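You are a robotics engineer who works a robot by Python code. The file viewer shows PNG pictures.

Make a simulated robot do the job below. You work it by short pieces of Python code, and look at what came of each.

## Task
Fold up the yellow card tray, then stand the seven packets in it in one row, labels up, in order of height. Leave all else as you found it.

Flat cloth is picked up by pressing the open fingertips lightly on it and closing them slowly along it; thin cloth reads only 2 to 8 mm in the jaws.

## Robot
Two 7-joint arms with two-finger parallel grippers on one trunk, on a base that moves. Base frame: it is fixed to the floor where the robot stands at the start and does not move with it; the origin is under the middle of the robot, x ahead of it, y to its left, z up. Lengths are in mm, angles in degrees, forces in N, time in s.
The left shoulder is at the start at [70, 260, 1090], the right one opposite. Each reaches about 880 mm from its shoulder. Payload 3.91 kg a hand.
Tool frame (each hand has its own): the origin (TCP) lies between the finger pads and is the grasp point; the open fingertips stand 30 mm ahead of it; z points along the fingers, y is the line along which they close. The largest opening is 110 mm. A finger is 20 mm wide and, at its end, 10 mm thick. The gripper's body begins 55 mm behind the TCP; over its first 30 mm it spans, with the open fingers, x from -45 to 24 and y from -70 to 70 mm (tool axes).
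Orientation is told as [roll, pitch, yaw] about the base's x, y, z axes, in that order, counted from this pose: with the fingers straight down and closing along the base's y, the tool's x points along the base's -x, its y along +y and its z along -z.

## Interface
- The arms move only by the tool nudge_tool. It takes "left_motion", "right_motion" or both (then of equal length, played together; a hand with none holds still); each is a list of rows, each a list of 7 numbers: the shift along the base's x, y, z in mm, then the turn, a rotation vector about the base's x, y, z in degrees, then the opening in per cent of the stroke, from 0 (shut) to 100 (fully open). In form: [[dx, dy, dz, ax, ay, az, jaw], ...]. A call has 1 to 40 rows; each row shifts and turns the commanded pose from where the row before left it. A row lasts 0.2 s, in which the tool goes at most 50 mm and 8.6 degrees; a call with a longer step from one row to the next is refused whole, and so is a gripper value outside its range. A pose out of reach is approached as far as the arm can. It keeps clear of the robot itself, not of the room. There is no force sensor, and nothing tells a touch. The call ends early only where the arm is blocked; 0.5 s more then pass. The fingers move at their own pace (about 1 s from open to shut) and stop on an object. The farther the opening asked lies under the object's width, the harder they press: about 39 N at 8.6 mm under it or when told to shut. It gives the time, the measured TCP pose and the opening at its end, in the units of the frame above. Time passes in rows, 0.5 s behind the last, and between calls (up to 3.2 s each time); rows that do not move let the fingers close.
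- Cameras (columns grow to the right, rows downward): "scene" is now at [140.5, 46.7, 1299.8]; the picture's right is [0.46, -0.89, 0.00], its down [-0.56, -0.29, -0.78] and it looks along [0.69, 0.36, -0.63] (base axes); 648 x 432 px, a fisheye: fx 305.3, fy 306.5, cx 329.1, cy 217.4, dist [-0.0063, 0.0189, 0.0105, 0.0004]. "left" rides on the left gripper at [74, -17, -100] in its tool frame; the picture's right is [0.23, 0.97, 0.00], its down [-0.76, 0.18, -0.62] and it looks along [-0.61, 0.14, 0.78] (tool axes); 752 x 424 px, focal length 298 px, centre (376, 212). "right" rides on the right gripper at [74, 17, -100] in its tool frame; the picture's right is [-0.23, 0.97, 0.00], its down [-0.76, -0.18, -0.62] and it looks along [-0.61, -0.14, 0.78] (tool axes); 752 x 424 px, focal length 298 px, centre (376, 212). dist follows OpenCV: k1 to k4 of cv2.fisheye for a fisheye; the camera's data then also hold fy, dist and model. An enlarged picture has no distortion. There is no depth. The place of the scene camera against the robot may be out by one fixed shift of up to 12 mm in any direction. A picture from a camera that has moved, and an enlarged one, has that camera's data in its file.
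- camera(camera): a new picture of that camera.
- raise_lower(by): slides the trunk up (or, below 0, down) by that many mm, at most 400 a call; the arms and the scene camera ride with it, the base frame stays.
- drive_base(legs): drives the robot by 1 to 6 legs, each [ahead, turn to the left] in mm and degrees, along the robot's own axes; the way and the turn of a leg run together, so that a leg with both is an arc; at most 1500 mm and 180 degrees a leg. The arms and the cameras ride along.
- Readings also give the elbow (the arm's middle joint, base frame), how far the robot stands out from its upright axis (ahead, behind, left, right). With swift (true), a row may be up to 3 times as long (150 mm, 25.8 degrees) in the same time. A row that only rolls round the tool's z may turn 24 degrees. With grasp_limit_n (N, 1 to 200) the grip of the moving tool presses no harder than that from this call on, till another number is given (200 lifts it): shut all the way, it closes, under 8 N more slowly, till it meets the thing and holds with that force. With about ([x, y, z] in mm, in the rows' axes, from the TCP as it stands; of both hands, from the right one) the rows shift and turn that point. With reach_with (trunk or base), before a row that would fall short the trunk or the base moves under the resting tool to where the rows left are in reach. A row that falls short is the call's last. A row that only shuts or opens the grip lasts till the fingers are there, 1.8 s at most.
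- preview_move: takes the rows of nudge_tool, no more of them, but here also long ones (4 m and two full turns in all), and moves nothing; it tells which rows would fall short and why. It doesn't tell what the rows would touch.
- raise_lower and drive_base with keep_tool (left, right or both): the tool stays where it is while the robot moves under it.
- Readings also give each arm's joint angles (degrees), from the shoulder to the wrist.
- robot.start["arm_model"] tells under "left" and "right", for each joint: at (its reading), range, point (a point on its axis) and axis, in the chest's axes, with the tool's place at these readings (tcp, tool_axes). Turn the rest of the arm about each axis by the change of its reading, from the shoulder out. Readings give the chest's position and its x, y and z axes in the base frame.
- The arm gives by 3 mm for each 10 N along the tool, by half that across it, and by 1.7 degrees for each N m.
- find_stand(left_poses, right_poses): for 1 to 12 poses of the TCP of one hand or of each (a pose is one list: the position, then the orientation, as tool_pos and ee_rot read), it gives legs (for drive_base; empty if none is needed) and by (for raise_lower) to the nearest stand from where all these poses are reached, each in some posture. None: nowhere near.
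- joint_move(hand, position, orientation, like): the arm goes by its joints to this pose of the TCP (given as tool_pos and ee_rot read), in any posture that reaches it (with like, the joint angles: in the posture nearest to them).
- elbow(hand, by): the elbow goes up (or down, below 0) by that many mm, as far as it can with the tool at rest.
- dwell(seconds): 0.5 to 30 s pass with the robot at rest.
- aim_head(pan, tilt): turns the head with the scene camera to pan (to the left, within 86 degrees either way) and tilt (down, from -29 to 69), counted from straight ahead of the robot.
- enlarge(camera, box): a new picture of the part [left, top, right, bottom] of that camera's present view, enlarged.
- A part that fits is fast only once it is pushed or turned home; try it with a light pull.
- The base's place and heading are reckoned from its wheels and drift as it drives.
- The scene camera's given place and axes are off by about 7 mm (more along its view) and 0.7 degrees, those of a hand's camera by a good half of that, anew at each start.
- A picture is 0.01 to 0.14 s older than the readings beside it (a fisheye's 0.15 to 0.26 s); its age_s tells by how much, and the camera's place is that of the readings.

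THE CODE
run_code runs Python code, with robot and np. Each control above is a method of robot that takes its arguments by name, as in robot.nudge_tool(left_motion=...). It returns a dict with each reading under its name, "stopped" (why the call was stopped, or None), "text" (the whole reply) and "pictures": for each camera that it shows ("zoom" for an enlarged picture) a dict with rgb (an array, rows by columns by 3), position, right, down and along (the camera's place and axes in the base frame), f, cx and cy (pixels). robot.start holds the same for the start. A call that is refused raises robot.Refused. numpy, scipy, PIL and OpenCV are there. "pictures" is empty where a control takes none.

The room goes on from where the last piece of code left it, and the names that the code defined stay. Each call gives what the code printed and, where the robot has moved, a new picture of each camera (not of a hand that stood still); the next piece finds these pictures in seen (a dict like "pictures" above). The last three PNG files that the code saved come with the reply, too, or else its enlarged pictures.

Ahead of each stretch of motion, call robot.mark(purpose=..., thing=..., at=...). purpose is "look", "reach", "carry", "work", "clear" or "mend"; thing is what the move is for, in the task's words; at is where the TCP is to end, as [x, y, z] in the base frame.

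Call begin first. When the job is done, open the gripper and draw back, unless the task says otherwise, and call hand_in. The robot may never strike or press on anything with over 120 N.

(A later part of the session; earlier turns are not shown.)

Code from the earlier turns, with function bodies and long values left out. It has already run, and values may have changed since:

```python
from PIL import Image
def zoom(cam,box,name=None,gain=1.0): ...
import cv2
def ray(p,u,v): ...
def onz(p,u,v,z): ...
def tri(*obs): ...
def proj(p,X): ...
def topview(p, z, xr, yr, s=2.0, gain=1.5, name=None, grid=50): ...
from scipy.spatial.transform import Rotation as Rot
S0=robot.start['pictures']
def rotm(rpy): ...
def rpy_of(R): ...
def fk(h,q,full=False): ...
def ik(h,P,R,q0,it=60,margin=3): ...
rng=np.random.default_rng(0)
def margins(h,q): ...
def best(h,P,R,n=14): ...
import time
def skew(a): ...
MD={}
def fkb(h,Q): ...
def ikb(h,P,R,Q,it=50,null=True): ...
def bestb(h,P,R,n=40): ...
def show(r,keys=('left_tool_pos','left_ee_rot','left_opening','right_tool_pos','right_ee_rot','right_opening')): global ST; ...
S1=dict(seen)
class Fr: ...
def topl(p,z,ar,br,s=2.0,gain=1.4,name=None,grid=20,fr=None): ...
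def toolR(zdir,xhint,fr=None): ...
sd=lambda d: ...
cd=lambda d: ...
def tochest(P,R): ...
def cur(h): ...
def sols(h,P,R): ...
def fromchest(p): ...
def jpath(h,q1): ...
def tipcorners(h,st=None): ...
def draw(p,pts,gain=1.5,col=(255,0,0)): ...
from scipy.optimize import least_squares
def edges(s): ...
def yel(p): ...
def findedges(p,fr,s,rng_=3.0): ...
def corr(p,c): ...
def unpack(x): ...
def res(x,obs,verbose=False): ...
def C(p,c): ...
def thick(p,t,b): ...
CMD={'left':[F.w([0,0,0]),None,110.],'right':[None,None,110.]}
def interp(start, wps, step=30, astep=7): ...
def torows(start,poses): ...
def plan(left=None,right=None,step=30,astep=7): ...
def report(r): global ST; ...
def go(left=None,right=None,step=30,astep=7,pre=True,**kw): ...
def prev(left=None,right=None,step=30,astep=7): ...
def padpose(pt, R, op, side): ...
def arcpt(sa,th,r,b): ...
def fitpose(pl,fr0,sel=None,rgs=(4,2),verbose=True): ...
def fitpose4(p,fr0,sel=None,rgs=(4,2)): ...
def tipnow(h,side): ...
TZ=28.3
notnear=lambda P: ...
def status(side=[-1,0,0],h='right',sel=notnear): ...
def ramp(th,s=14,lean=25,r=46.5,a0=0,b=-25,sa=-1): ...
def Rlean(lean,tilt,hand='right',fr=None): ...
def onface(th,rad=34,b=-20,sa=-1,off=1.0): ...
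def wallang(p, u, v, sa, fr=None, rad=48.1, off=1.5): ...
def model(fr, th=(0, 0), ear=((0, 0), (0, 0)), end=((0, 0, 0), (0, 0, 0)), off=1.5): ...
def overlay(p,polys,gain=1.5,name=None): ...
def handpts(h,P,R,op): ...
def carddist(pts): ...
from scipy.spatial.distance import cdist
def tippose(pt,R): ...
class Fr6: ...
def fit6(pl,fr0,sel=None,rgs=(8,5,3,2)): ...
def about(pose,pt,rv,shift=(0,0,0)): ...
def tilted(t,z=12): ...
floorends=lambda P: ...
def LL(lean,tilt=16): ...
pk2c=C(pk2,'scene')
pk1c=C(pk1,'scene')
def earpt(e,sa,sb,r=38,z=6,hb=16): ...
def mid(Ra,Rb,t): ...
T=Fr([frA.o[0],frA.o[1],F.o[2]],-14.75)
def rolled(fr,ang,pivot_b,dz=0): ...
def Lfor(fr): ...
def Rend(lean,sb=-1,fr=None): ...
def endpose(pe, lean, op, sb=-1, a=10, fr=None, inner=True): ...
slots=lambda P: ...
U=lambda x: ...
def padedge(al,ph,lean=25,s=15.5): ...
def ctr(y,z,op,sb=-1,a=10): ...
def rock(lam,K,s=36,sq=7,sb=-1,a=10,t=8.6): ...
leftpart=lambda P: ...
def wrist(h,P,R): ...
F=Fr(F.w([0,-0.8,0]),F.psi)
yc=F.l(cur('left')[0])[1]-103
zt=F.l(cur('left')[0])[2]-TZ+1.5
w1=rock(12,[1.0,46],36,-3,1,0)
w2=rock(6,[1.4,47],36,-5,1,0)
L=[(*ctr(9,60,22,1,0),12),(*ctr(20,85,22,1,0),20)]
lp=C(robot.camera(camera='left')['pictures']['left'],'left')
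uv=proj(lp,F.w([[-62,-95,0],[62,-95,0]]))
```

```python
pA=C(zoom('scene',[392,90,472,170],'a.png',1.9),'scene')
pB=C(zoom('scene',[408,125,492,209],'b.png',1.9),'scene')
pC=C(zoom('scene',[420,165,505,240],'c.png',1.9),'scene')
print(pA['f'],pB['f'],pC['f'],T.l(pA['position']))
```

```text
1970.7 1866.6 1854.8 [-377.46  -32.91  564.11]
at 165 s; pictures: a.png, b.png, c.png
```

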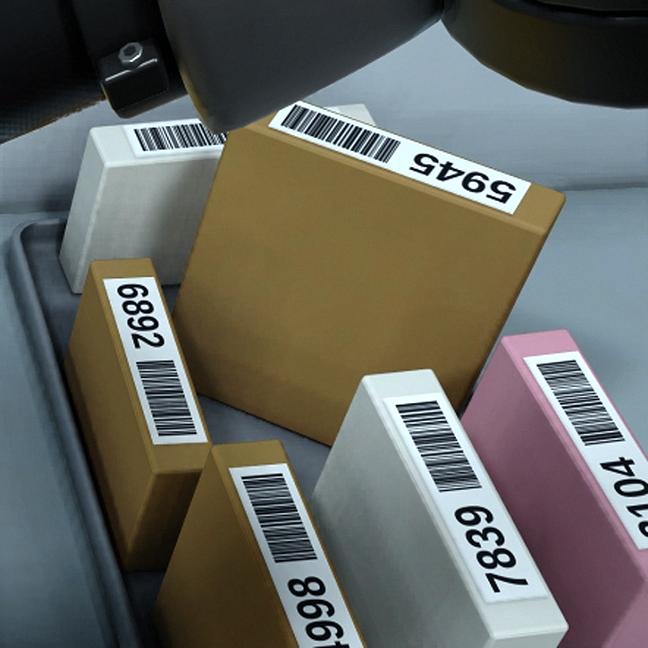

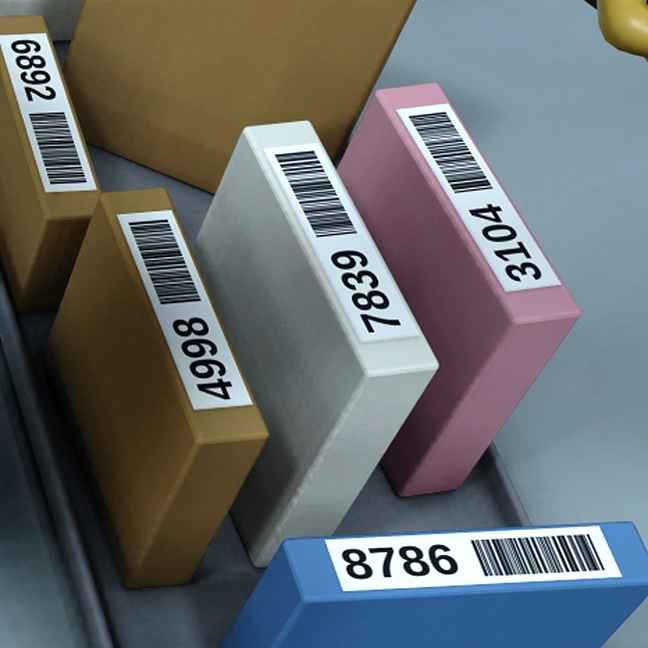

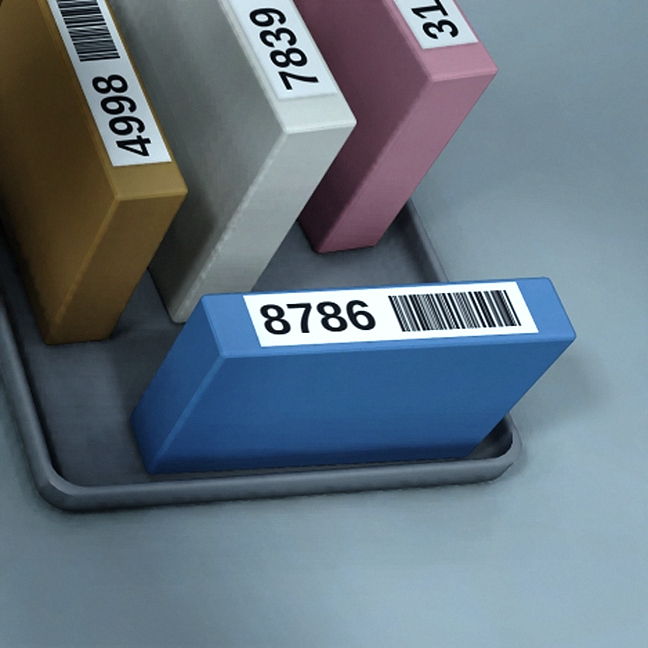

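```python
def corner(x,k,z0):
    a,b_,yaw,w,t,h=x;u=np.array([cd(yaw),sd(yaw)]);v=np.array([-sd(yaw),cd(yaw)])
    q=np.array([a,b_])+k[0]*w/2*u+k[1]*t/2*v
    return T.w([q[0],q[1],z0+k[2]*h])
# k=(along width: +1 far / left, across thickness: +1 left / near, top)
OBS={
'4998':([50,-288,0,110,22,90],[(pB,(1,1,1),(100,193)),(pB,(1,-1,1),(164,187)),(pB,(-1,-1,1),(269,437)),(pB,(-1,1,1),(195,443)),(pB,(-1,1,0),(124,590)),(pB,(-1,-1,0),(192,585)),(pB,(1,1,0),(47,348))]),
'7839':([50,-335,0,110,22,115],[(pB,(1,1,1),(244,126)),(pB,(1,-1,1),(308,120)),(pB,(-1,-1,1),(439,368)),(pB,(-1,1,1),(366,375)),(pB,(-1,1,0),(253,570))]),
'3104':([80,-400,0,110,22,100],[(pB,(1,1,1),(376,90)),(pB,(1,-1,1),(438,83)),(pB,(-1,-1,1),(581,315)),(pB,(-1,1,1),(513,323)),(pB,(-1,1,0),(397,497)),(pB,(-1,-1,0),(454,491))]),
'6892':([180,-285,0,110,22,62],[(pA,(1,1,1),(91,260)),(pA,(1,-1,1),(150,258)),(pB,(-1,-1,1),(105,217)),(pA,(-1,1,1),(153,474)),(pA,(-1,1,0),(123,571)),(pA,(1,1,0),(64,357))]),
'8786':([-40,-345,90,110,22,90],[(pC,(1,-1,1),(202,294)),(pC,(-1,-1,1),(549,277)),(pC,(-1,1,1),(577,339)),(pC,(1,1,1),(220,357)),(pC,(1,1,0),(146,474)),(pC,(1,-1,0),(129,416)),(pC,(-1,1,0),(470,457))]),
'5945':([210,-370,55,110,22,125],[(pk2c,(1,-1,1),(212,80)),(pk2c,(1,1,1),(198,99)),(pk2c,(-1,-1,1),(384,141)),(pk2c,(-1,1,1),(370,163)),(pA,(1,1,1),(228,133)),(pA,(-1,-1,1),(566,193)),(pA,(-1,1,1),(545,233)),(pA,(1,1,0),(158,377))]),
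'white':([300,-340,90,110,22,70],[(pA,(1,-1,1),(90,128)),(pA,(1,1,1),(106,158)),(pA,(-1,-1,1),(366,104)),(pA,(1,1,0),(73,294)),(pA,(1,-1,0),(58,263))]),
}
Z0=-1.0
def fitbox(nm,z0=None):
    z0=Z0 if z0 is None else z0
    x0,ob=OBS[nm];so=least_squares(lambda x:np.concatenate([proj(p,corner(x,k,z0))[0]-uv for p,k,uv in ob]),x0,loss='soft_l1');return so.x,np.abs(so.fun).max()
PK={}
for nm in OBS:
    PK[nm],e=fitbox(nm);print(nm,np.round(PK[nm],1),round(e,1))
def boxpolys(x,z0=None):
    z0=Z0 if z0 is None else z0
    ks=[(1,1),(1,-1),(-1,-1),(-1,1)]
    return [np.array([corner(x,(*k,z),z0) for k in ks]) for z in (0,1)]+[np.array([corner(x,(*k,z),z0) for z in (0,1)]) for k in ks]
allp=lambda:[P for nm in PK for P in boxpolys(PK[nm])]
overlay(pA,allp(),1.9,'a.png');overlay(pB,allp(),1.9,'b.png');overlay(pk1c,allp(),1.9,'c.png');
```

```text
4998 [  55.8 -292.5    2.   117.2   24.8   84. ] 2.9
7839 [  60.9 -339.7    3.8  116.3   24.   108.1] 0.8
3104 [  89.6 -401.8    4.9  115.7   23.8   96.5] 2.9
6892 [ 194.6 -283.3   -0.5  118.3   23.4   49.6] 1.6
8786 [ -48.4 -363.    89.6  116.1   24.5   73.7] 2.2
5945 [ 218.8 -362.3   55.5  114.    26.3  115.1] 5.9
white [ 307.2 -339.    93.9  114.9   20.1   66.1] 1.9
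at 165 s; pictures: a.png, b.png, c.png
```

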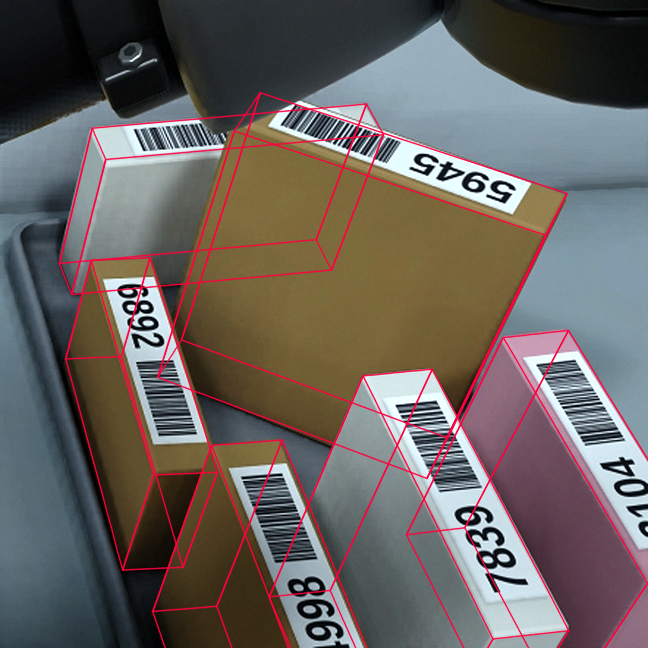

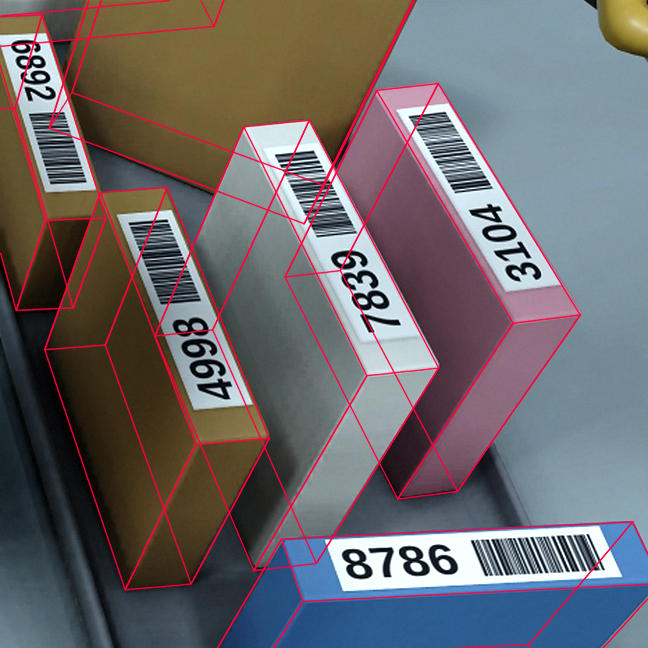

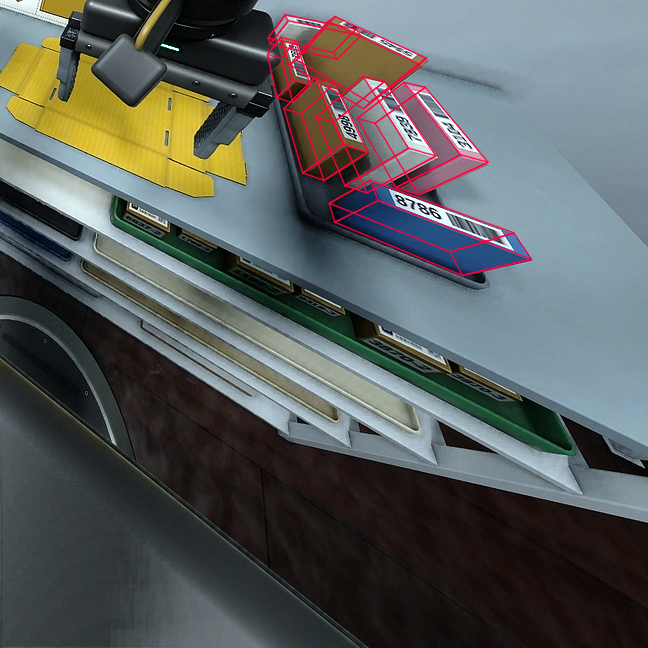

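```python
print('robot in T',T.l(ST['chest position']),ST['robot x, y, heading'][2]-T.psi)
print('table back edge',T.l(onz(pk2c,540,131,T.o[2]-3)),T.l(onz(pk2c,0,152,T.o[2]-3)))
wA=C(zoom('scene',[330,0,648,150],'a.png',1.6),'scene');print(wA['f'],wA['cx'],wA['cy'])
wB=C(zoom('scene',[0,0,330,120],'b.png',1.6),'scene');print(wB['f'],wB['cx'],wB['cy'])
Image.fromarray(np.clip(cv2.resize(S0['scene']['rgb'][:140,150:480],None,fx=3,fy=3)*1.6,0,255).astype(np.uint8)).save('c.png')
```

```text
robot in T [-496.73  -26.65  380.24] -0.8499999999999996
table back edge [ 345.72 -645.19   -3.  ] [ 349.84 -208.2    -3.  ]
302.6 -1.1 648.8
301.7 646.8 646.8
at 165 s; pictures: a.png, b.png, c.png
```

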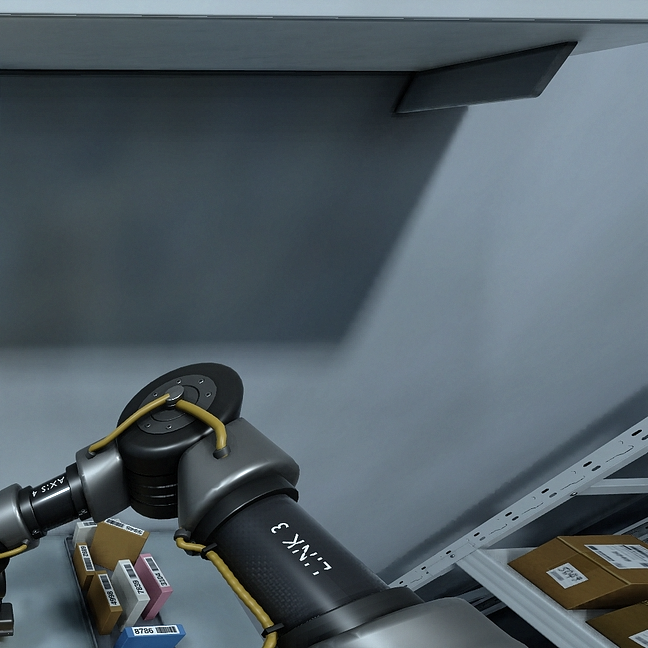

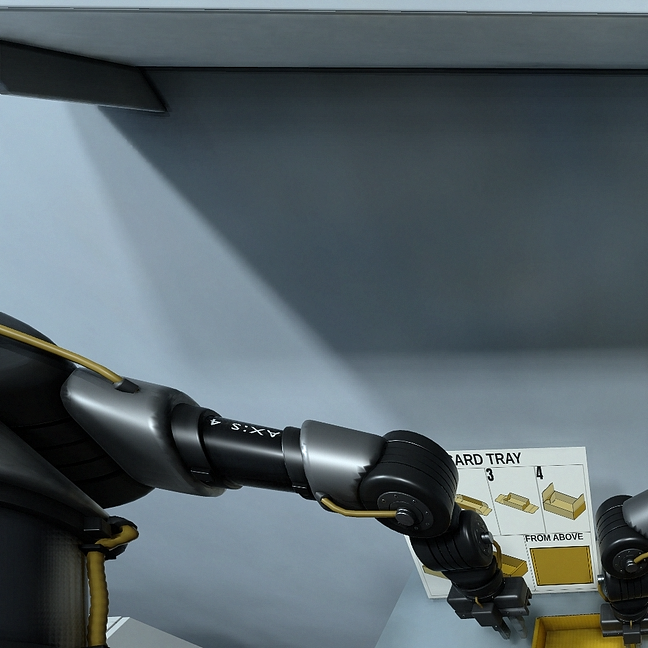

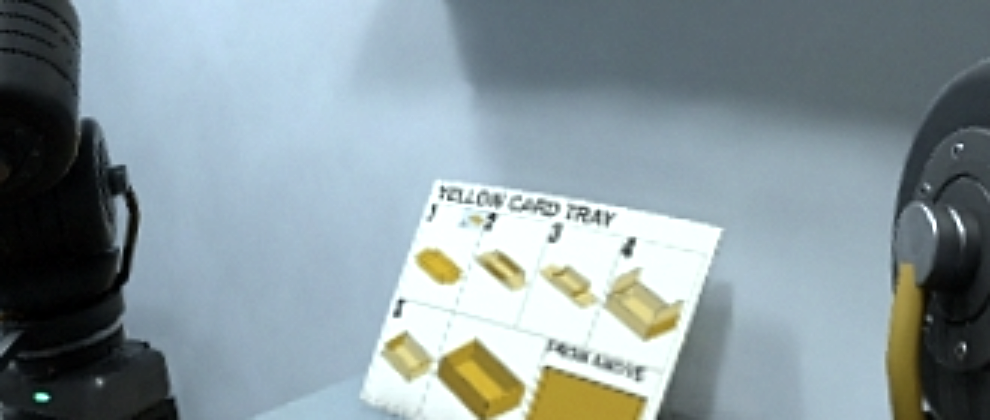

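```python
r0=C(S0['right'],'right');l1f=C(S1['left'],'left')
for z in (0,60): print(z,T.l(onz(r0,20,190,z)),T.l(onz(r0,200,190,z)),T.l(onz(l1f,470,165,z)),T.l(onz(l1f,620,198,z)))
Image.fromarray(np.clip(cv2.resize(S1['left']['rgb'][130:300,380:680],None,fx=3,fy=3)*2.2,0,255).astype(np.uint8)).save('a.png')
Image.fromarray(np.clip(cv2.resize(S0['right']['rgb'][130:300,0:300],None,fx=3,fy=3)*2.2,0,255).astype(np.uint8)).save('b.png')
def Rz(yaw,pitch=0):
    # packet width along `yaw` in T; tool x (camera side) along that direction, pitch>0 tilts the fingers towards it
    return toolR([sd(pitch)*cd(yaw),sd(pitch)*sd(yaw),-cd(pitch)],[cd(yaw),sd(yaw),0],T)
def chestpose(a,b_,hd,z):
    return T.w([a,b_,0])*[1,1,0]+[0,0,z],Rot.from_euler('z',T.psi+hd,degrees=True).as_matrix()
Qmain=np.array([[95,5,-120,95,-58,5,0],[95,5,-120,95,-58,5,100],[95,5,-120,95,-58,5,-100],[90,10,-125,40,-60,30,0],[90,10,-125,40,-60,30,100],[90,10,-125,40,-60,30,-100],[95,60,-120,120,-55,0,0],[95,60,-120,120,-55,0,-120.]])
def marg(stand,pt,R):
    o,Cc=chestpose(*stand);P=T.w(pt)-TZ*R[:,2]
    Q,e=ikb('right',Cc.T@(P-o),Cc.T@R,Qmain.copy(),it=36);rg=MD['right']['rg']
    mg=np.minimum(Q-rg[:,0],rg[:,1]-Q).min(1);mg[e>1]=-e[e>1];mg[Q[:,2]>-60]=-99;i=mg.argmax();return round(mg[i]),np.round(Q[i]).astype(int).tolist()
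poses={'6892':([180,-283,40],0),'white':([307,-350,52],94),'white2':([307,-350,52],-86),'8786':([-48,-363,64],90),'8786b':([-48,-363,64],-90),'4998':([56,-292,75],2),'3104':([90,-402,200],5),'5945':([219,-362,109],55),'pl1':([-10,70,40],0),'pl1h':([-10,70,110],0),'pl7':([-10,-80,180],0)}
t=time.time()
for stand in [(-497,-27,20,1226),(-497,-27,35,1226),(-497,-27,45,1226),(-465,-27,30,1226),(-465,-27,40,1226),(-465,-27,30,1170),(-465,-120,35,1226)]:
    print(stand,{k:marg(stand,p,Rz(y))[0] for k,(p,y) in poses.items()})
print(time.time()-t)
```

```text
0 [  467.   -2089.84  -845.36] [  436.21 -1224.02  -845.36] [ 392.7   977.99 -845.36] [ 401.7  1760.8  -845.36]
60 [  423.53 -2004.55  -785.36] [  394.29 -1182.53  -785.36] [ 363.66  949.07 -785.36] [ 372.18 1691.39 -785.36]
(-497, -27, 20, 1226) {'6892': 19, 'white': -89, 'white2': -89, '8786': 3, '8786b': 3, '4998': 13, '3104': -5, '5945': 12, 'pl1': 25, 'pl1h': 26, 'pl7': 19}
(-497, -27, 35, 1226) {'6892': 11, 'white': 11, 'white2': 13, '8786': 4, '8786b': 4, '4998': -32, '3104': -99, '5945': -4, 'pl1': 24, 'pl1h': 23, 'pl7': 4}
(-497, -27, 45, 1226) {'6892': 5, 'white': 5, 'white2': 8, '8786': 5, '8786b': 5, '4998': 15, '3104': 16, '5945': -49, 'pl1': 17, 'pl1h': 13, 'pl7': -41}
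(-465, -27, 30, 1226) {'6892': 13, 'white': 15, 'white2': 14, '8786': -12, '8786b': -12, '4998': -2, '3104': -99, '5945': 3, 'pl1': 25, 'pl1h': 24, 'pl7': 2}
(-465, -27, 40, 1226) {'6892': 4, 'white': 10, 'white2': 9, '8786': -10, '8786b': -10, '4998': 8, '3104': -99, '5945': -78, 'pl1': 17, 'pl1h': 13, 'pl7': -56}
(-465, -27, 30, 1170) {'6892': 7, 'white': 10, 'white2': 8, '8786': -99, '8786b': -99, '4998': -39, '3104': -317, '5945': -8, 'pl1': 24, 'pl1h': 23, 'pl7': 4}
(-465, -120, 35, 1226) {'6892': 14, 'white': 15, 'white2': 14, '8786': -78, '8786b': -78, '4998': 7, '3104': -252, '5945': 4, 'pl1': 25, 'pl1h': 25, 'pl7': 9}
3.202287197113037
at 165 s; pictures: a.png, b.png
```

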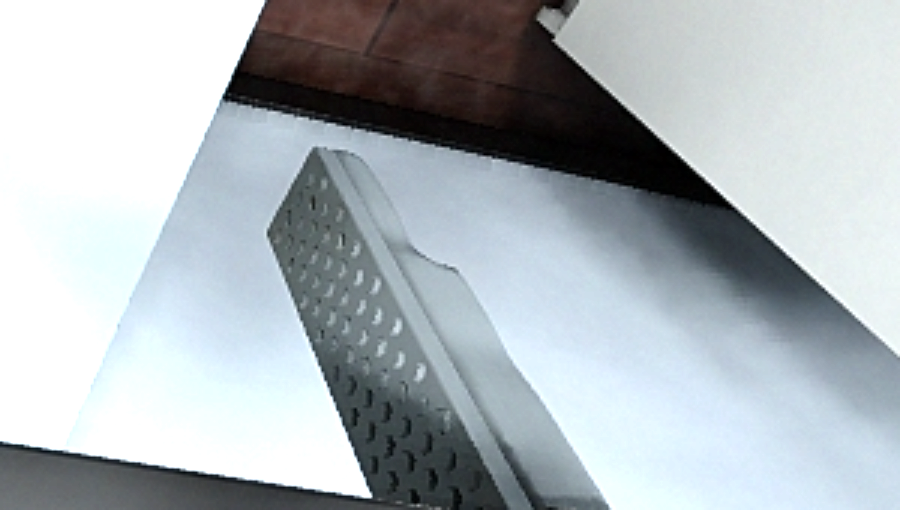

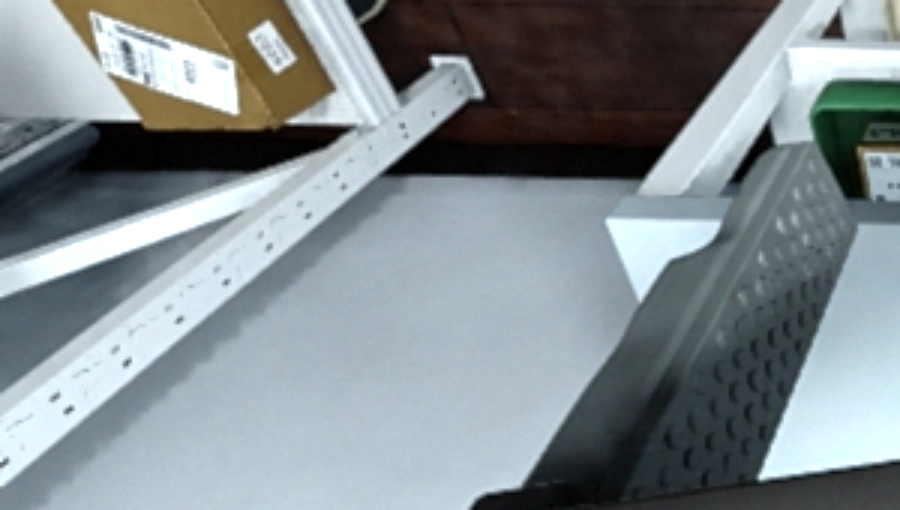

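```python
hz=C(zoom('scene',[275,150,355,225]),'scene');PR,RR=cur('right')
pts=[PR+RR@[x,y,z] for x in (-24,) for y in (-70,-60,-50,50,60,70) for z in (-55,-70,-115)]
Image.fromarray(draw(hz,np.array(pts),2.5)).save('a.png')
def Rg(yaw,pitch=0,lean=0):
    # tool x along yaw (T frame); pitch tips the fingers towards +x, lean tips them towards yaw-90
    u=np.array([cd(yaw),sd(yaw),0]);v=np.array([sd(yaw),-cd(yaw),0]);z0=v*sd(lean)-np.array([0,0,cd(lean)])
    return toolR(cd(pitch)*z0+sd(pitch)*u,u,T)
def marg(stand,pt,R):
    o,Cc=chestpose(*stand);P=T.w(pt)-TZ*R[:,2]
    Q0=np.repeat(Qmain,2,0)+rng.normal(0,12,(16,7))
    Q,e=ikb('right',Cc.T@(P-o),Cc.T@R,Q0,it=50);rg=MD['right']['rg']
    mg=np.minimum(Q-rg[:,0],rg[:,1]-Q).min(1);mg[e>1]=-e[e>1];mg[Q[:,2]>-50]=-99;i=mg.argmax();return round(mg[i]),int(Q[i,3])
poses={'6892 p0':([185,-283,30],Rg(0)),'6892 p20':([185,-283,30],Rg(0,20)),'wh l20':([307,-339,52],Rg(94,0,20)),'wh l30':([307,-339,52],Rg(94,0,30)),'whb l20':([307,-339,52],Rg(-86,0,-20)),'whb l30':([307,-339,52],Rg(-86,0,-30)),'8786':([-48,-363,64],Rg(90)),'8786b':([-48,-363,64],Rg(-90)),'4998':([56,-292,75],Rg(2)),'3104':([90,-402,87],Rg(5)),'3104h':([60,-402,200],Rg(5)),'5945':([219,-362,100],Rg(55)),'5945 p20':([219,-362,100],Rg(55,20)),'pl1':([-10,70,40],Rg(0)),'pl1h':([-10,70,110],Rg(0)),'pl7':([-10,-80,180],Rg(0))}
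for stand in [(-497,-27,-0.85,1226),(-467,-27,-0.85,1226),(-497,-27,10,1226),(-497,-27,18,1226),(-497,-27,25,1260)]:
    print(stand,{k:marg(stand,p,R) for k,(p,R) in poses.items()})
```

```text
(-497, -27, -0.85, 1226) {'6892 p0': (18, 40), '6892 p20': (30, 76), 'wh l20': (-18, 16), 'wh l30': (25, 43), 'whb l20': (-18, 16), 'whb l30': (37, 40), '8786': (19, 118), '8786b': (19, 118), '4998': (21, 94), '3104': (18, 80), '3104h': (13, 90), '5945': (-72, 26), '5945 p20': (28, 48), 'pl1': (4, 71), 'pl1h': (4, 75), 'pl7': (26, 102)}
(-467, -27, -0.85, 1226) {'6892 p0': (21, 58), '6892 p20': (29, 85), 'wh l20': (21, 38), 'wh l30': (27, 58), 'whb l20': (29, 34), 'whb l30': (37, 56), '8786': (18, 124), '8786b': (18, 124), '4998': (22, 102), '3104': (18, 89), '3104h': (13, 98), '5945': (12, 39), '5945 p20': (29, 62), 'pl1': (5, 79), 'pl1h': (5, 83), 'pl7': (27, 108)}
(-497, -27, 10, 1226) {'6892 p0': (20, 65), '6892 p20': (28, 90), 'wh l20': (24, 48), 'wh l30': (27, 64), 'whb l20': (30, 46), 'whb l30': (37, 63), '8786': (13, 127), '8786b': (13, 127), '4998': (18, 106), '3104': (14, 93), '3104h': (7, 101), '5945': (14, 48), '5945 p20': (28, 67), 'pl1': (18, 87), 'pl1h': (18, 91), 'pl7': (26, 114)}
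(-497, -27, 18, 1226) {'6892 p0': (19, 76), '6892 p20': (26, 98), 'wh l20': (25, 61), 'wh l30': (27, 74), 'whb l20': (30, 60), 'whb l30': (36, 73), '8786': (6, 133), '8786b': (5, 133), '4998': (14, 114), '3104': (9, 99), '3104h': (-5, 107), '5945': (13, 62), '5945 p20': (25, 76), 'pl1': (25, 98), 'pl1h': (26, 101), 'pl7': (21, 122)}
(-497, -27, 25, 1260) {'6892 p0': (20, 81), '6892 p20': (29, 101), 'wh l20': (25, 67), 'wh l30': (25, 78), 'whb l20': (32, 67), 'whb l30': (40, 78), '8786': (5, 134), '8786b': (5, 134), '4998': (12, 117), '3104': (5, 102), '3104h': (-100, 111), '5945': (13, 69), '5945 p20': (26, 80), 'pl1': (25, 103), 'pl1h': (25, 108), 'pl7': (14, 130)}
at 165 s; pictures: a.png
```

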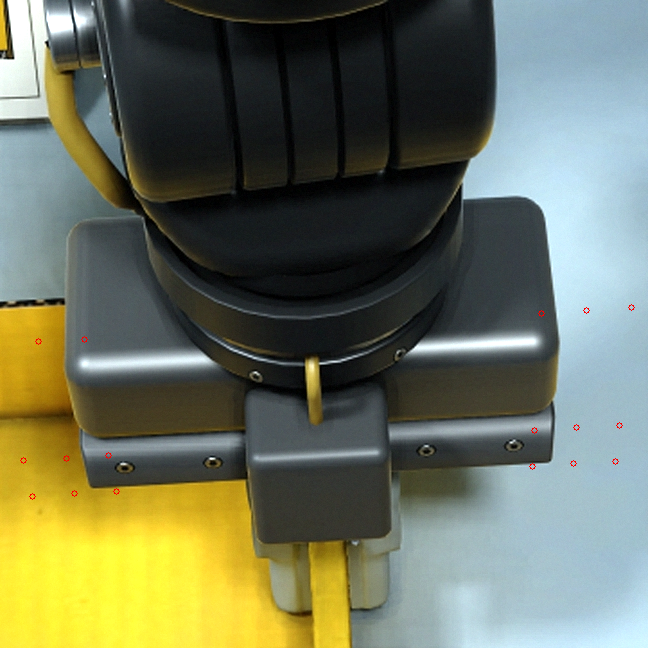

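```python
PR,_=cur('right');relP=F.l(PR);relP[:2]=F.l(CMD['right'][0])[:2]+[1,0];relR=F.R.T@CMD['right'][1]
Fn=Fr(T.w([-12,0,0]),T.psi)
Rr=[(F.w(relP+[0,0,1]),None,0,5),(Fn.w(relP+[0,0,1.5]),Fn.R@relR,0,16),(Fn.w(relP+[0,0,-0.5]),None,0,5)]
robot.mark(purpose='carry',thing='yellow card tray',at=Rr[-1][0].tolist())
F=Fn
r=go(right=Rr)
Rr=[(None,None,26),(Fn.w(relP+[0,0,62]),None,26,22),(Fn.w(relP+[25,-35,135]),None,40,30)]
robot.mark(purpose='clear',thing='yellow card tray',at=Rr[-1][0].tolist())
r=go(right=Rr)
s5=C(zoom('scene',[215,150,400,290],'a.png',1.6),'scene')
lp=C(robot.camera(camera='left')['pictures']['left'],'left');uv=proj(lp,F.w([[-62,-95,0],[62,-95,0]]));print(uv)
zoom('left',[float(uv[:,0].min()-10),float(uv[:,1].min()-10),float(min(752,uv[:,0].max()+10)),float(uv[:,1].max()+10)],'c.png',2.2);
rq=C(zoom('right',[376,0,752,300],'b.png',1.6),'right')
```

```text
stopped: None t 167.1
left at [-18.8 198.7 109.7] err [ 1.2 -1.7 -2.1] rot err [ 0.1  0.1 -0.2] open 21.6 q [108, 32, -120, 118, -65, 4, -5]
right at [   2.9 -100.4   30.8] err [0.9 0.3 0.9] rot err [0.3 0.  0.2] open 8.5 q [98, 5, -122, 98, -57, 4, 1]
stopped: None t 169.4
left at [-18.8 198.6 109.5] err [ 1.1 -1.8 -2.3] rot err [ 0.1  0.1 -0.2] open 21.6 q [109, 32, -120, 119, -65, 5, -5]
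right at [  28.4 -136.4  163.6] err [ 1.4 -0.7 -1.8] rot err [0.1 0.2 0.3] open 39.8 q [113, 12, -117, 101, -64, 18, -3]
[[659.81 226.47]
 [802.41  98.99]]
at 169 s; pictures: scene, right, a.png, c.png, b.png
```

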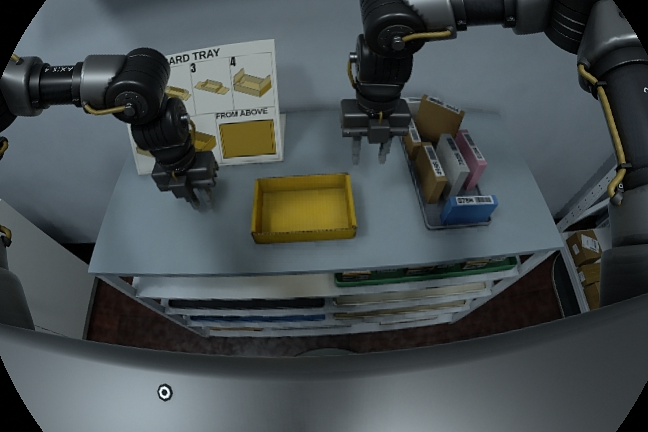

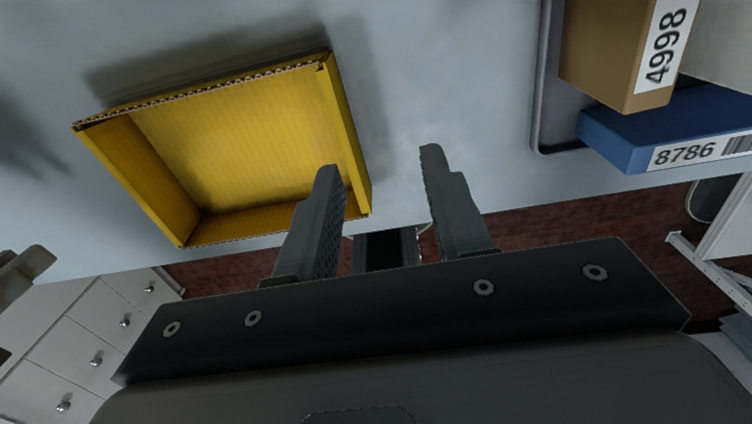

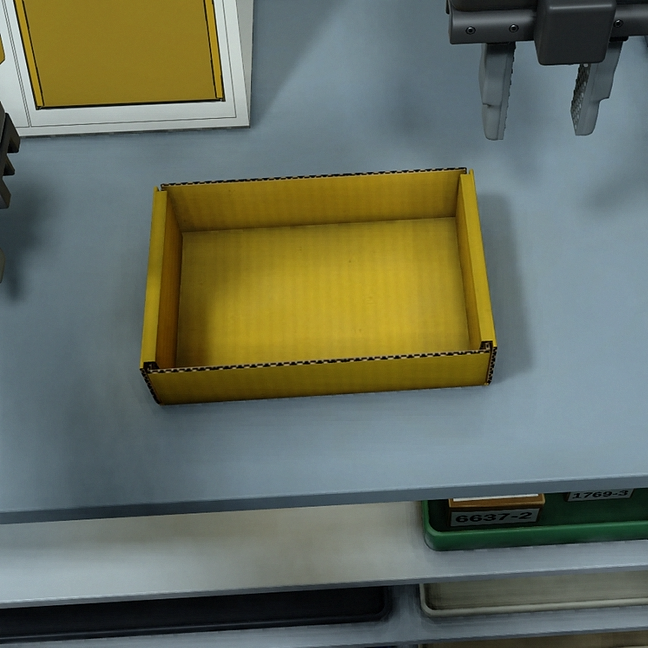

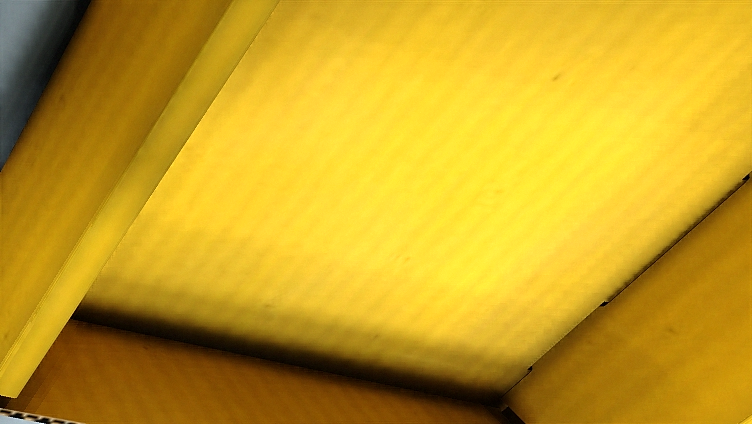

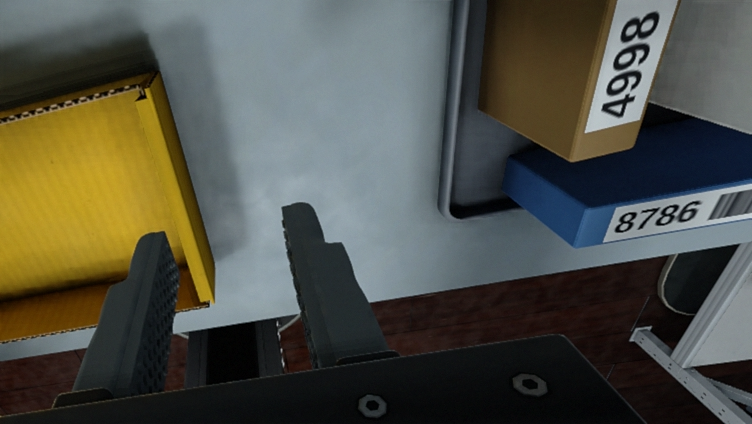

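```python
preA=C(zoom('scene',[392,88,480,176]),'scene');preB=C(zoom('scene',[408,135,505,232]),'scene')
robot.mark(purpose='reach',thing='packets',at=T.w([219,-362,160]).tolist())
r=robot.drive_base(legs=[[0,11]]);show(r)
for h in ('left','right'): CMD[h]=[*cur(h),CMD[h][2]]
sp=C(robot.camera(camera='scene')['pictures']['scene'],'scene')
uv=proj(sp,np.vstack(allp()));print(uv.min(0),uv.max(0))
pq=C(zoom('scene',[float(v) for v in np.r_[uv.min(0)-6,uv.max(0)+6]]),'scene');overlay(pq,allp(),1.9,'a.png');
```

```text
stopped: None t 170.9
left [715.4, 620.5, 953.3] [0.2, 0.0, 177.1] 21.6 q [108.6, 31.8, -120.0, 118.5, -65.0, 4.7, -4.9]
right [741.4, 285.1, 1009.6] [0.0, -0.2, 176.4] 39.8 q [113.1, 11.5, -117.2, 100.8, -64.0, 18.4, -3.0]
base [238.9, 425.2, -4.4] chest [236.6, 427.2, 1224.3] head [-3.0, 58.1]
[452.22 113.92] [538.47 250.87]
at 171 s; pictures: scene, right, left, a.png
```

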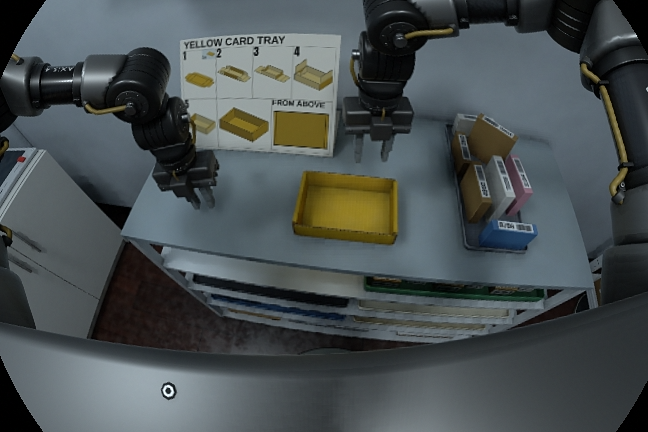

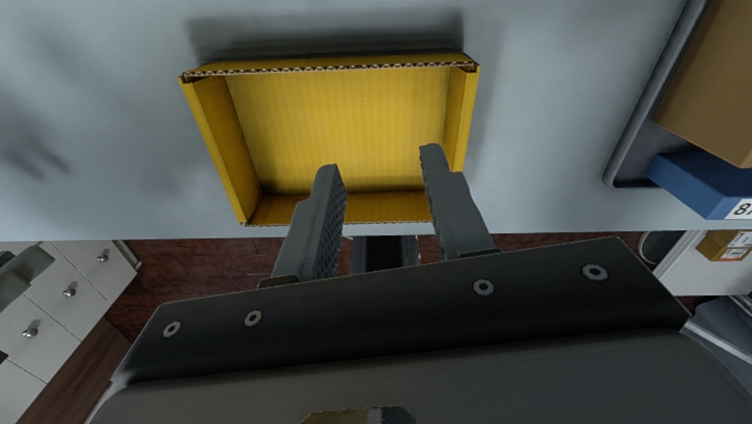

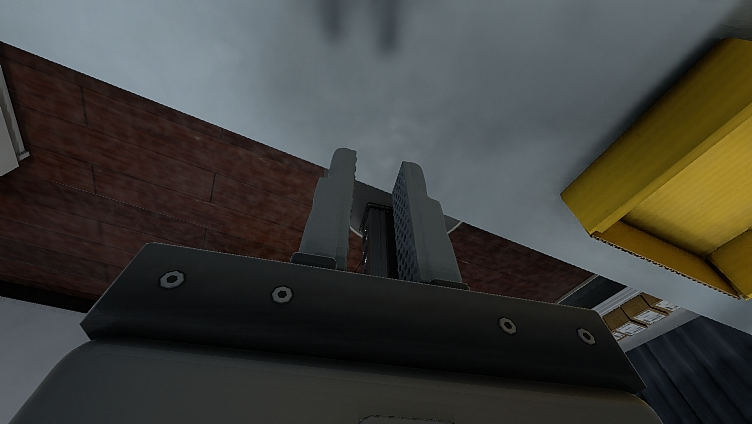

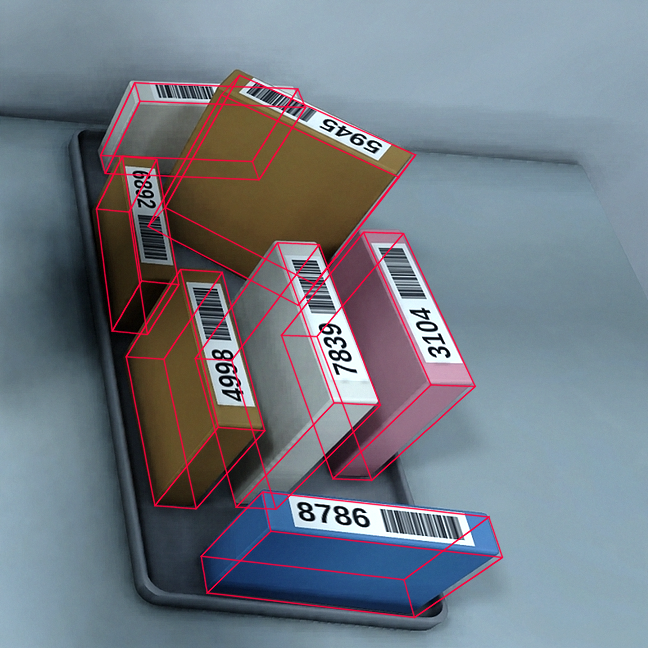

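```python
def traypolys(fr,th=85):
    P=[[(-65,-95,0),(65,-95,0),(65,95,0),(-65,95,0)]]
    for sb in (-1,1): P.append([(-64,sb*95.0,48.3),(64,sb*95.0,48.3),(64,sb*104.5,48.3),(-64,sb*104.5,48.3)])
    for sa in (-1,1):
        a=sa*(66.5+48.1*cd(th)-1.5);P.append([(a,-100,46.5),(a,100,46.5)])
    P.append([(-68,-104.5,-3),(68,-104.5,-3),(68,104.5,-3),(-68,104.5,-3)])
    return [fr.w(np.array(q,float)) for q in P]
tr=C(zoom('right',[160,35,500,240]),'right');ts=C(zoom('scene',[283,150,410,260]),'scene')
overlay(tr,traypolys(F),1.8,'a.png');overlay(ts,traypolys(F),1.6,'b.png');
```

```text
at 171 s; pictures: a.png, b.png
```

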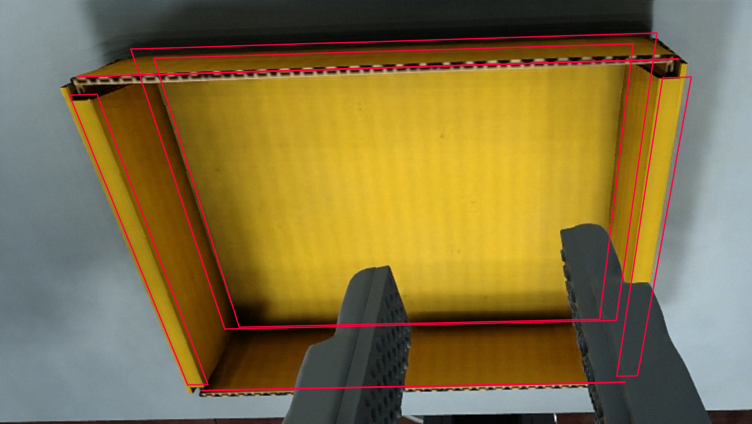

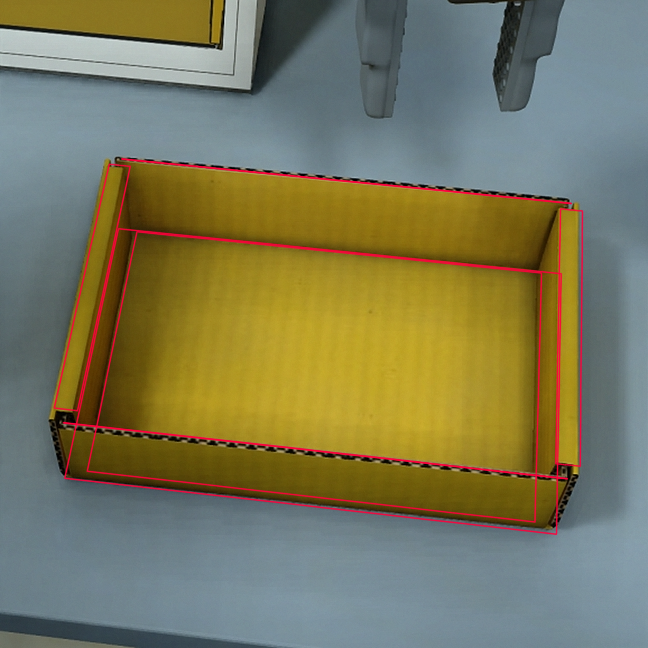

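```python
def fittray(obs,fr0):
    f=lambda x:np.concatenate([proj(p,Fr([x[0],x[1],fr0.o[2]],x[2]).w(X))[0]-uv for p,X,uv in obs])
    so=least_squares(f,[*fr0.o[:2],fr0.psi]);fr=Fr([so.x[0],so.x[1],fr0.o[2]],so.x[2]);print('shift',fr0.l(fr.o),'dpsi',round(fr.psi-fr0.psi,2),'res',np.round(so.fun,1));return fr
oR=[(tr,(64,95,48.3),(93,100)),(tr,(64,-95,48.3),(658,77)),(tr,(-64,95,48.3),(204,388))]
oS=[(ts,(64,95,48.3),(125,166)),(ts,(64,-95,48.3),(560,208)),(ts,(-64,95,48.3),(76,411)),(ts,(-64,-95,48.3),(558,464))]
fittray(oR,F);fittray(oS,F);F=fittray(oR+oS,F)
qA=C(zoom('scene',[448,108,522,182],'a.png',1.9),'scene')
```

```text
shift [-0.87  1.38  0.  ] dpsi 0.45 res [-0.  -1.  -1.8  0.9  2.6 -1.4]
shift [-0.35  0.25  0.  ] dpsi 0.33 res [ 3.2  1.2 -1.4 -0.1  1.   1.1 -2.5 -1.2]
shift [-0.63  0.79  0.  ] dpsi 0.42 res [ 1.5 -2.   0.2  0.3  3.6 -1.9  1.6  1.8 -2.8  0.  -0.3  1.8 -3.6 -1.1]
at 171 s; pictures: a.png
```

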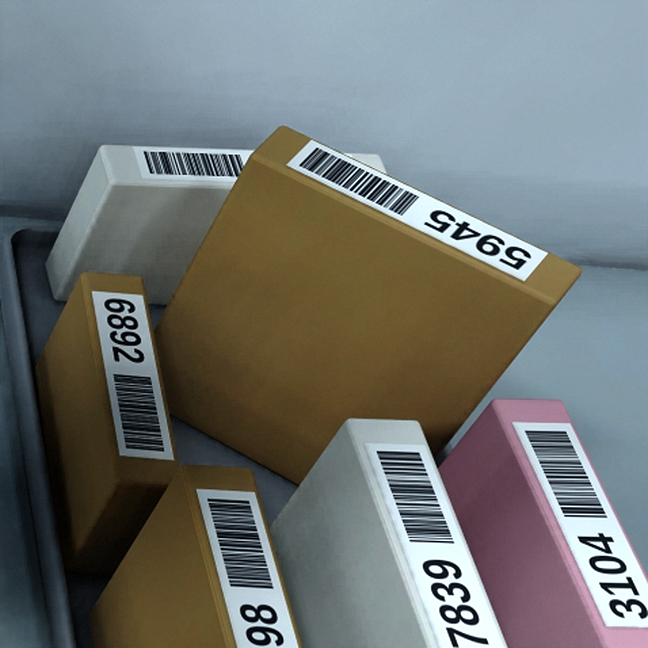

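```python
OBS['5945']=(PK['5945'],[(qA,(1,-1,1),(281,125)),(qA,(1,1,1),(252,158)),(qA,(-1,-1,1),(582,269)),(qA,(-1,1,1),(556,304)),(qA,(1,1,0),(123,386.7))])
OBS['white']=(PK['white'],[(qA,(1,-1,1),(100,145)),(qA,(1,1,1),(113,182)),(qA,(-1,-1,1),(381,154)),(qA,(1,1,0),(55,301)),(qA,(1,-1,0),(45,265))])
OBS['6892']=(PK['6892'],[(qA,(1,1,1),(82,272)),(qA,(1,-1,1),(142,275)),(qA,(-1,1,1),(119,483)),(qA,(-1,1,0),(73,573)),(qA,(1,1,0),(34,372))])
for nm in ('5945','white','6892'):
    PK[nm],e=fitbox(nm);print(nm,np.round(PK[nm],1),round(e,1))
overlay(qA,allp(),1.9,'a.png')
print('wall?',T.l(onz(qA,600,267,T.o[2]-3)),T.l(onz(qA,10,217,T.o[2]-3)),'rim',T.l(onz(qA,40,231,T.o[2]+10)))
x=PK['5945']
for p in (0,12,20):
    R=Rg(x[2],p);print(p,sols('right',T.w([x[0],x[1],100])-TZ*R[:,2],R))
```

```text
5945 [ 219.5 -359.5   54.   115.8   24.4  117.4] 1.5
white [ 310.7 -338.7   94.5  116.6   23.7   63.8] 1.0
6892 [ 192.6 -282.     1.5  115.5   24.2   53.1] 5.0
wall? [ 350.6  -529.61   -3.  ] [ 351.5  -267.68   -3.  ] rim [ 326.88 -274.26   10.  ]
0 [(19, [103, 7, 127, 52, 65, 34, -16]), (14, [103, 31, -131, 50, -70, 31, -113])]
12 [(23, [104, 43, -124, 63, -61, 24, -109]), (18, [106, 9, 129, 62, 65, 22, -25]), (2, [-64, 145, 22, 71, -30, 36, -88])]
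20 [(27, [102, 50, -117, 68, -57, 22, -109]), (17, [107, 11, 130, 65, 67, 15, -30]), (4, [-62, 141, 18, 75, -18, 33, -84])]
at 171 s; pictures: a.png
```

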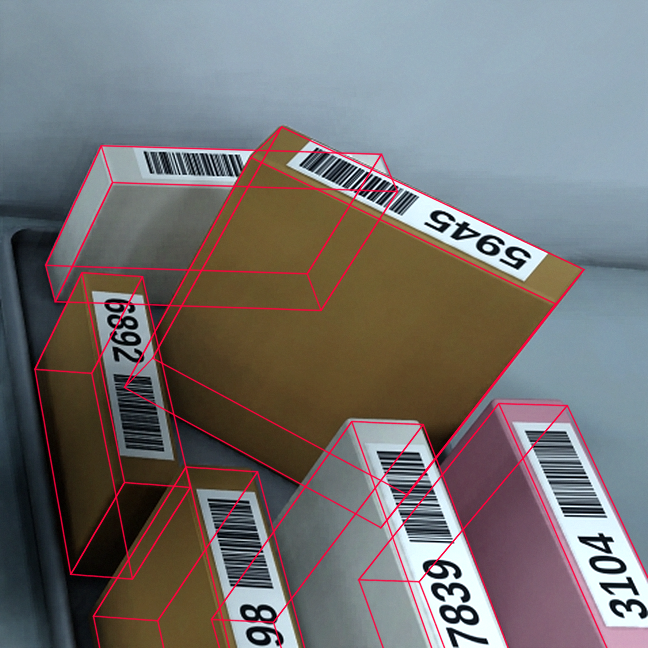

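```python
def tipT(pt,R): return T.w(pt)-TZ*R[:,2]
x=PK['5945'];Rp=Rg(x[2],12)
Rr=[(tipT([x[0]-5,x[1]+25,140],Rp),Rp,50,40),(tipT([x[0],x[1],128],Rp),Rp,50,16)]
prev(None,Rr)
robot.mark(purpose='reach',thing='packet 5945',at=tipT([x[0],x[1],95],Rp).tolist())
r=go(right=Rr)
rz=C(zoom('right',[0,0,752,424]),'right');overlay(rz,allp(),1.6,'a.png');
```

```text
11 rows
every row is in reach
stopped: None t 174.2
left at [-67.  283.5 110.3] err [0.8 0.  2.4] rot err [ 0.1  0.  -0. ] open 21.6 q [109, 32, -120, 118, -65, 5, -5]
right at [ 226.9 -367.4  155.5] err [ 0.9 -0.7 -0.1] rot err [-0.   0.1  0.1] open 49.7 q [108, 42, -126, 63, -63, 27, -109]
at 174 s; pictures: scene, right, a.png
```

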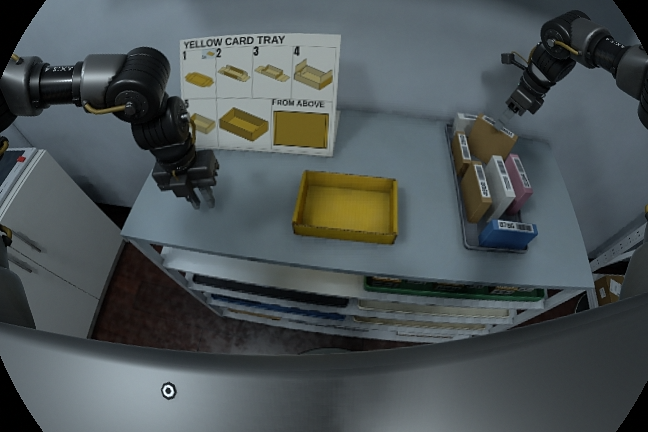

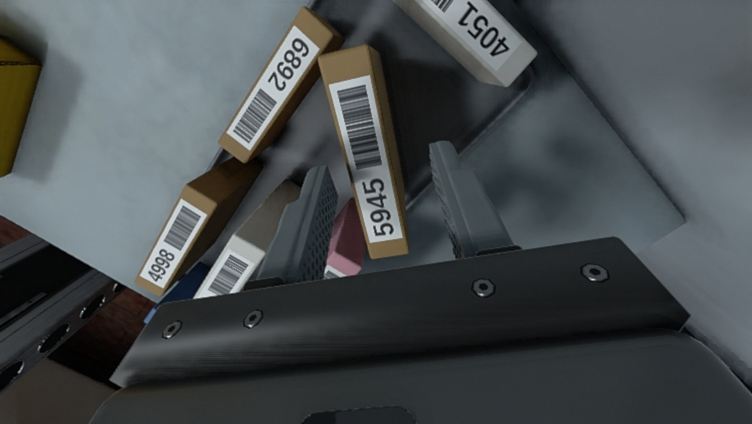

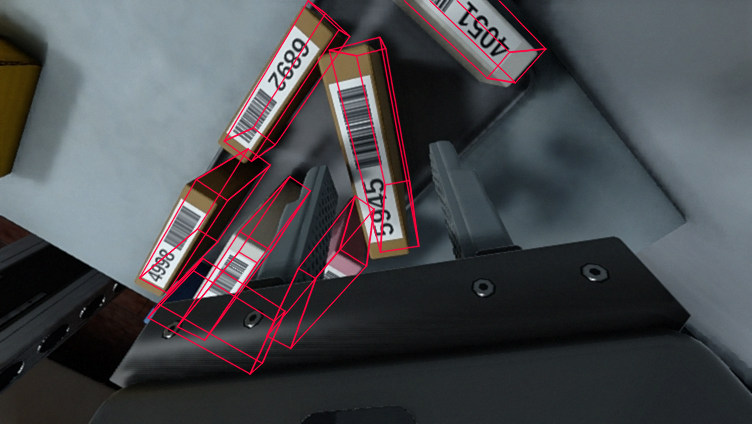

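```python
z1=C(zoom('right',[290,30,450,275],'a.png',1.6),'right');z2=C(zoom('right',[200,0,360,170],'b.png',1.6),'right');z3=C(zoom('right',[390,0,570,110],'c.png',1.6),'right')
```

```text
at 174 s; pictures: a.png, b.png, c.png
```

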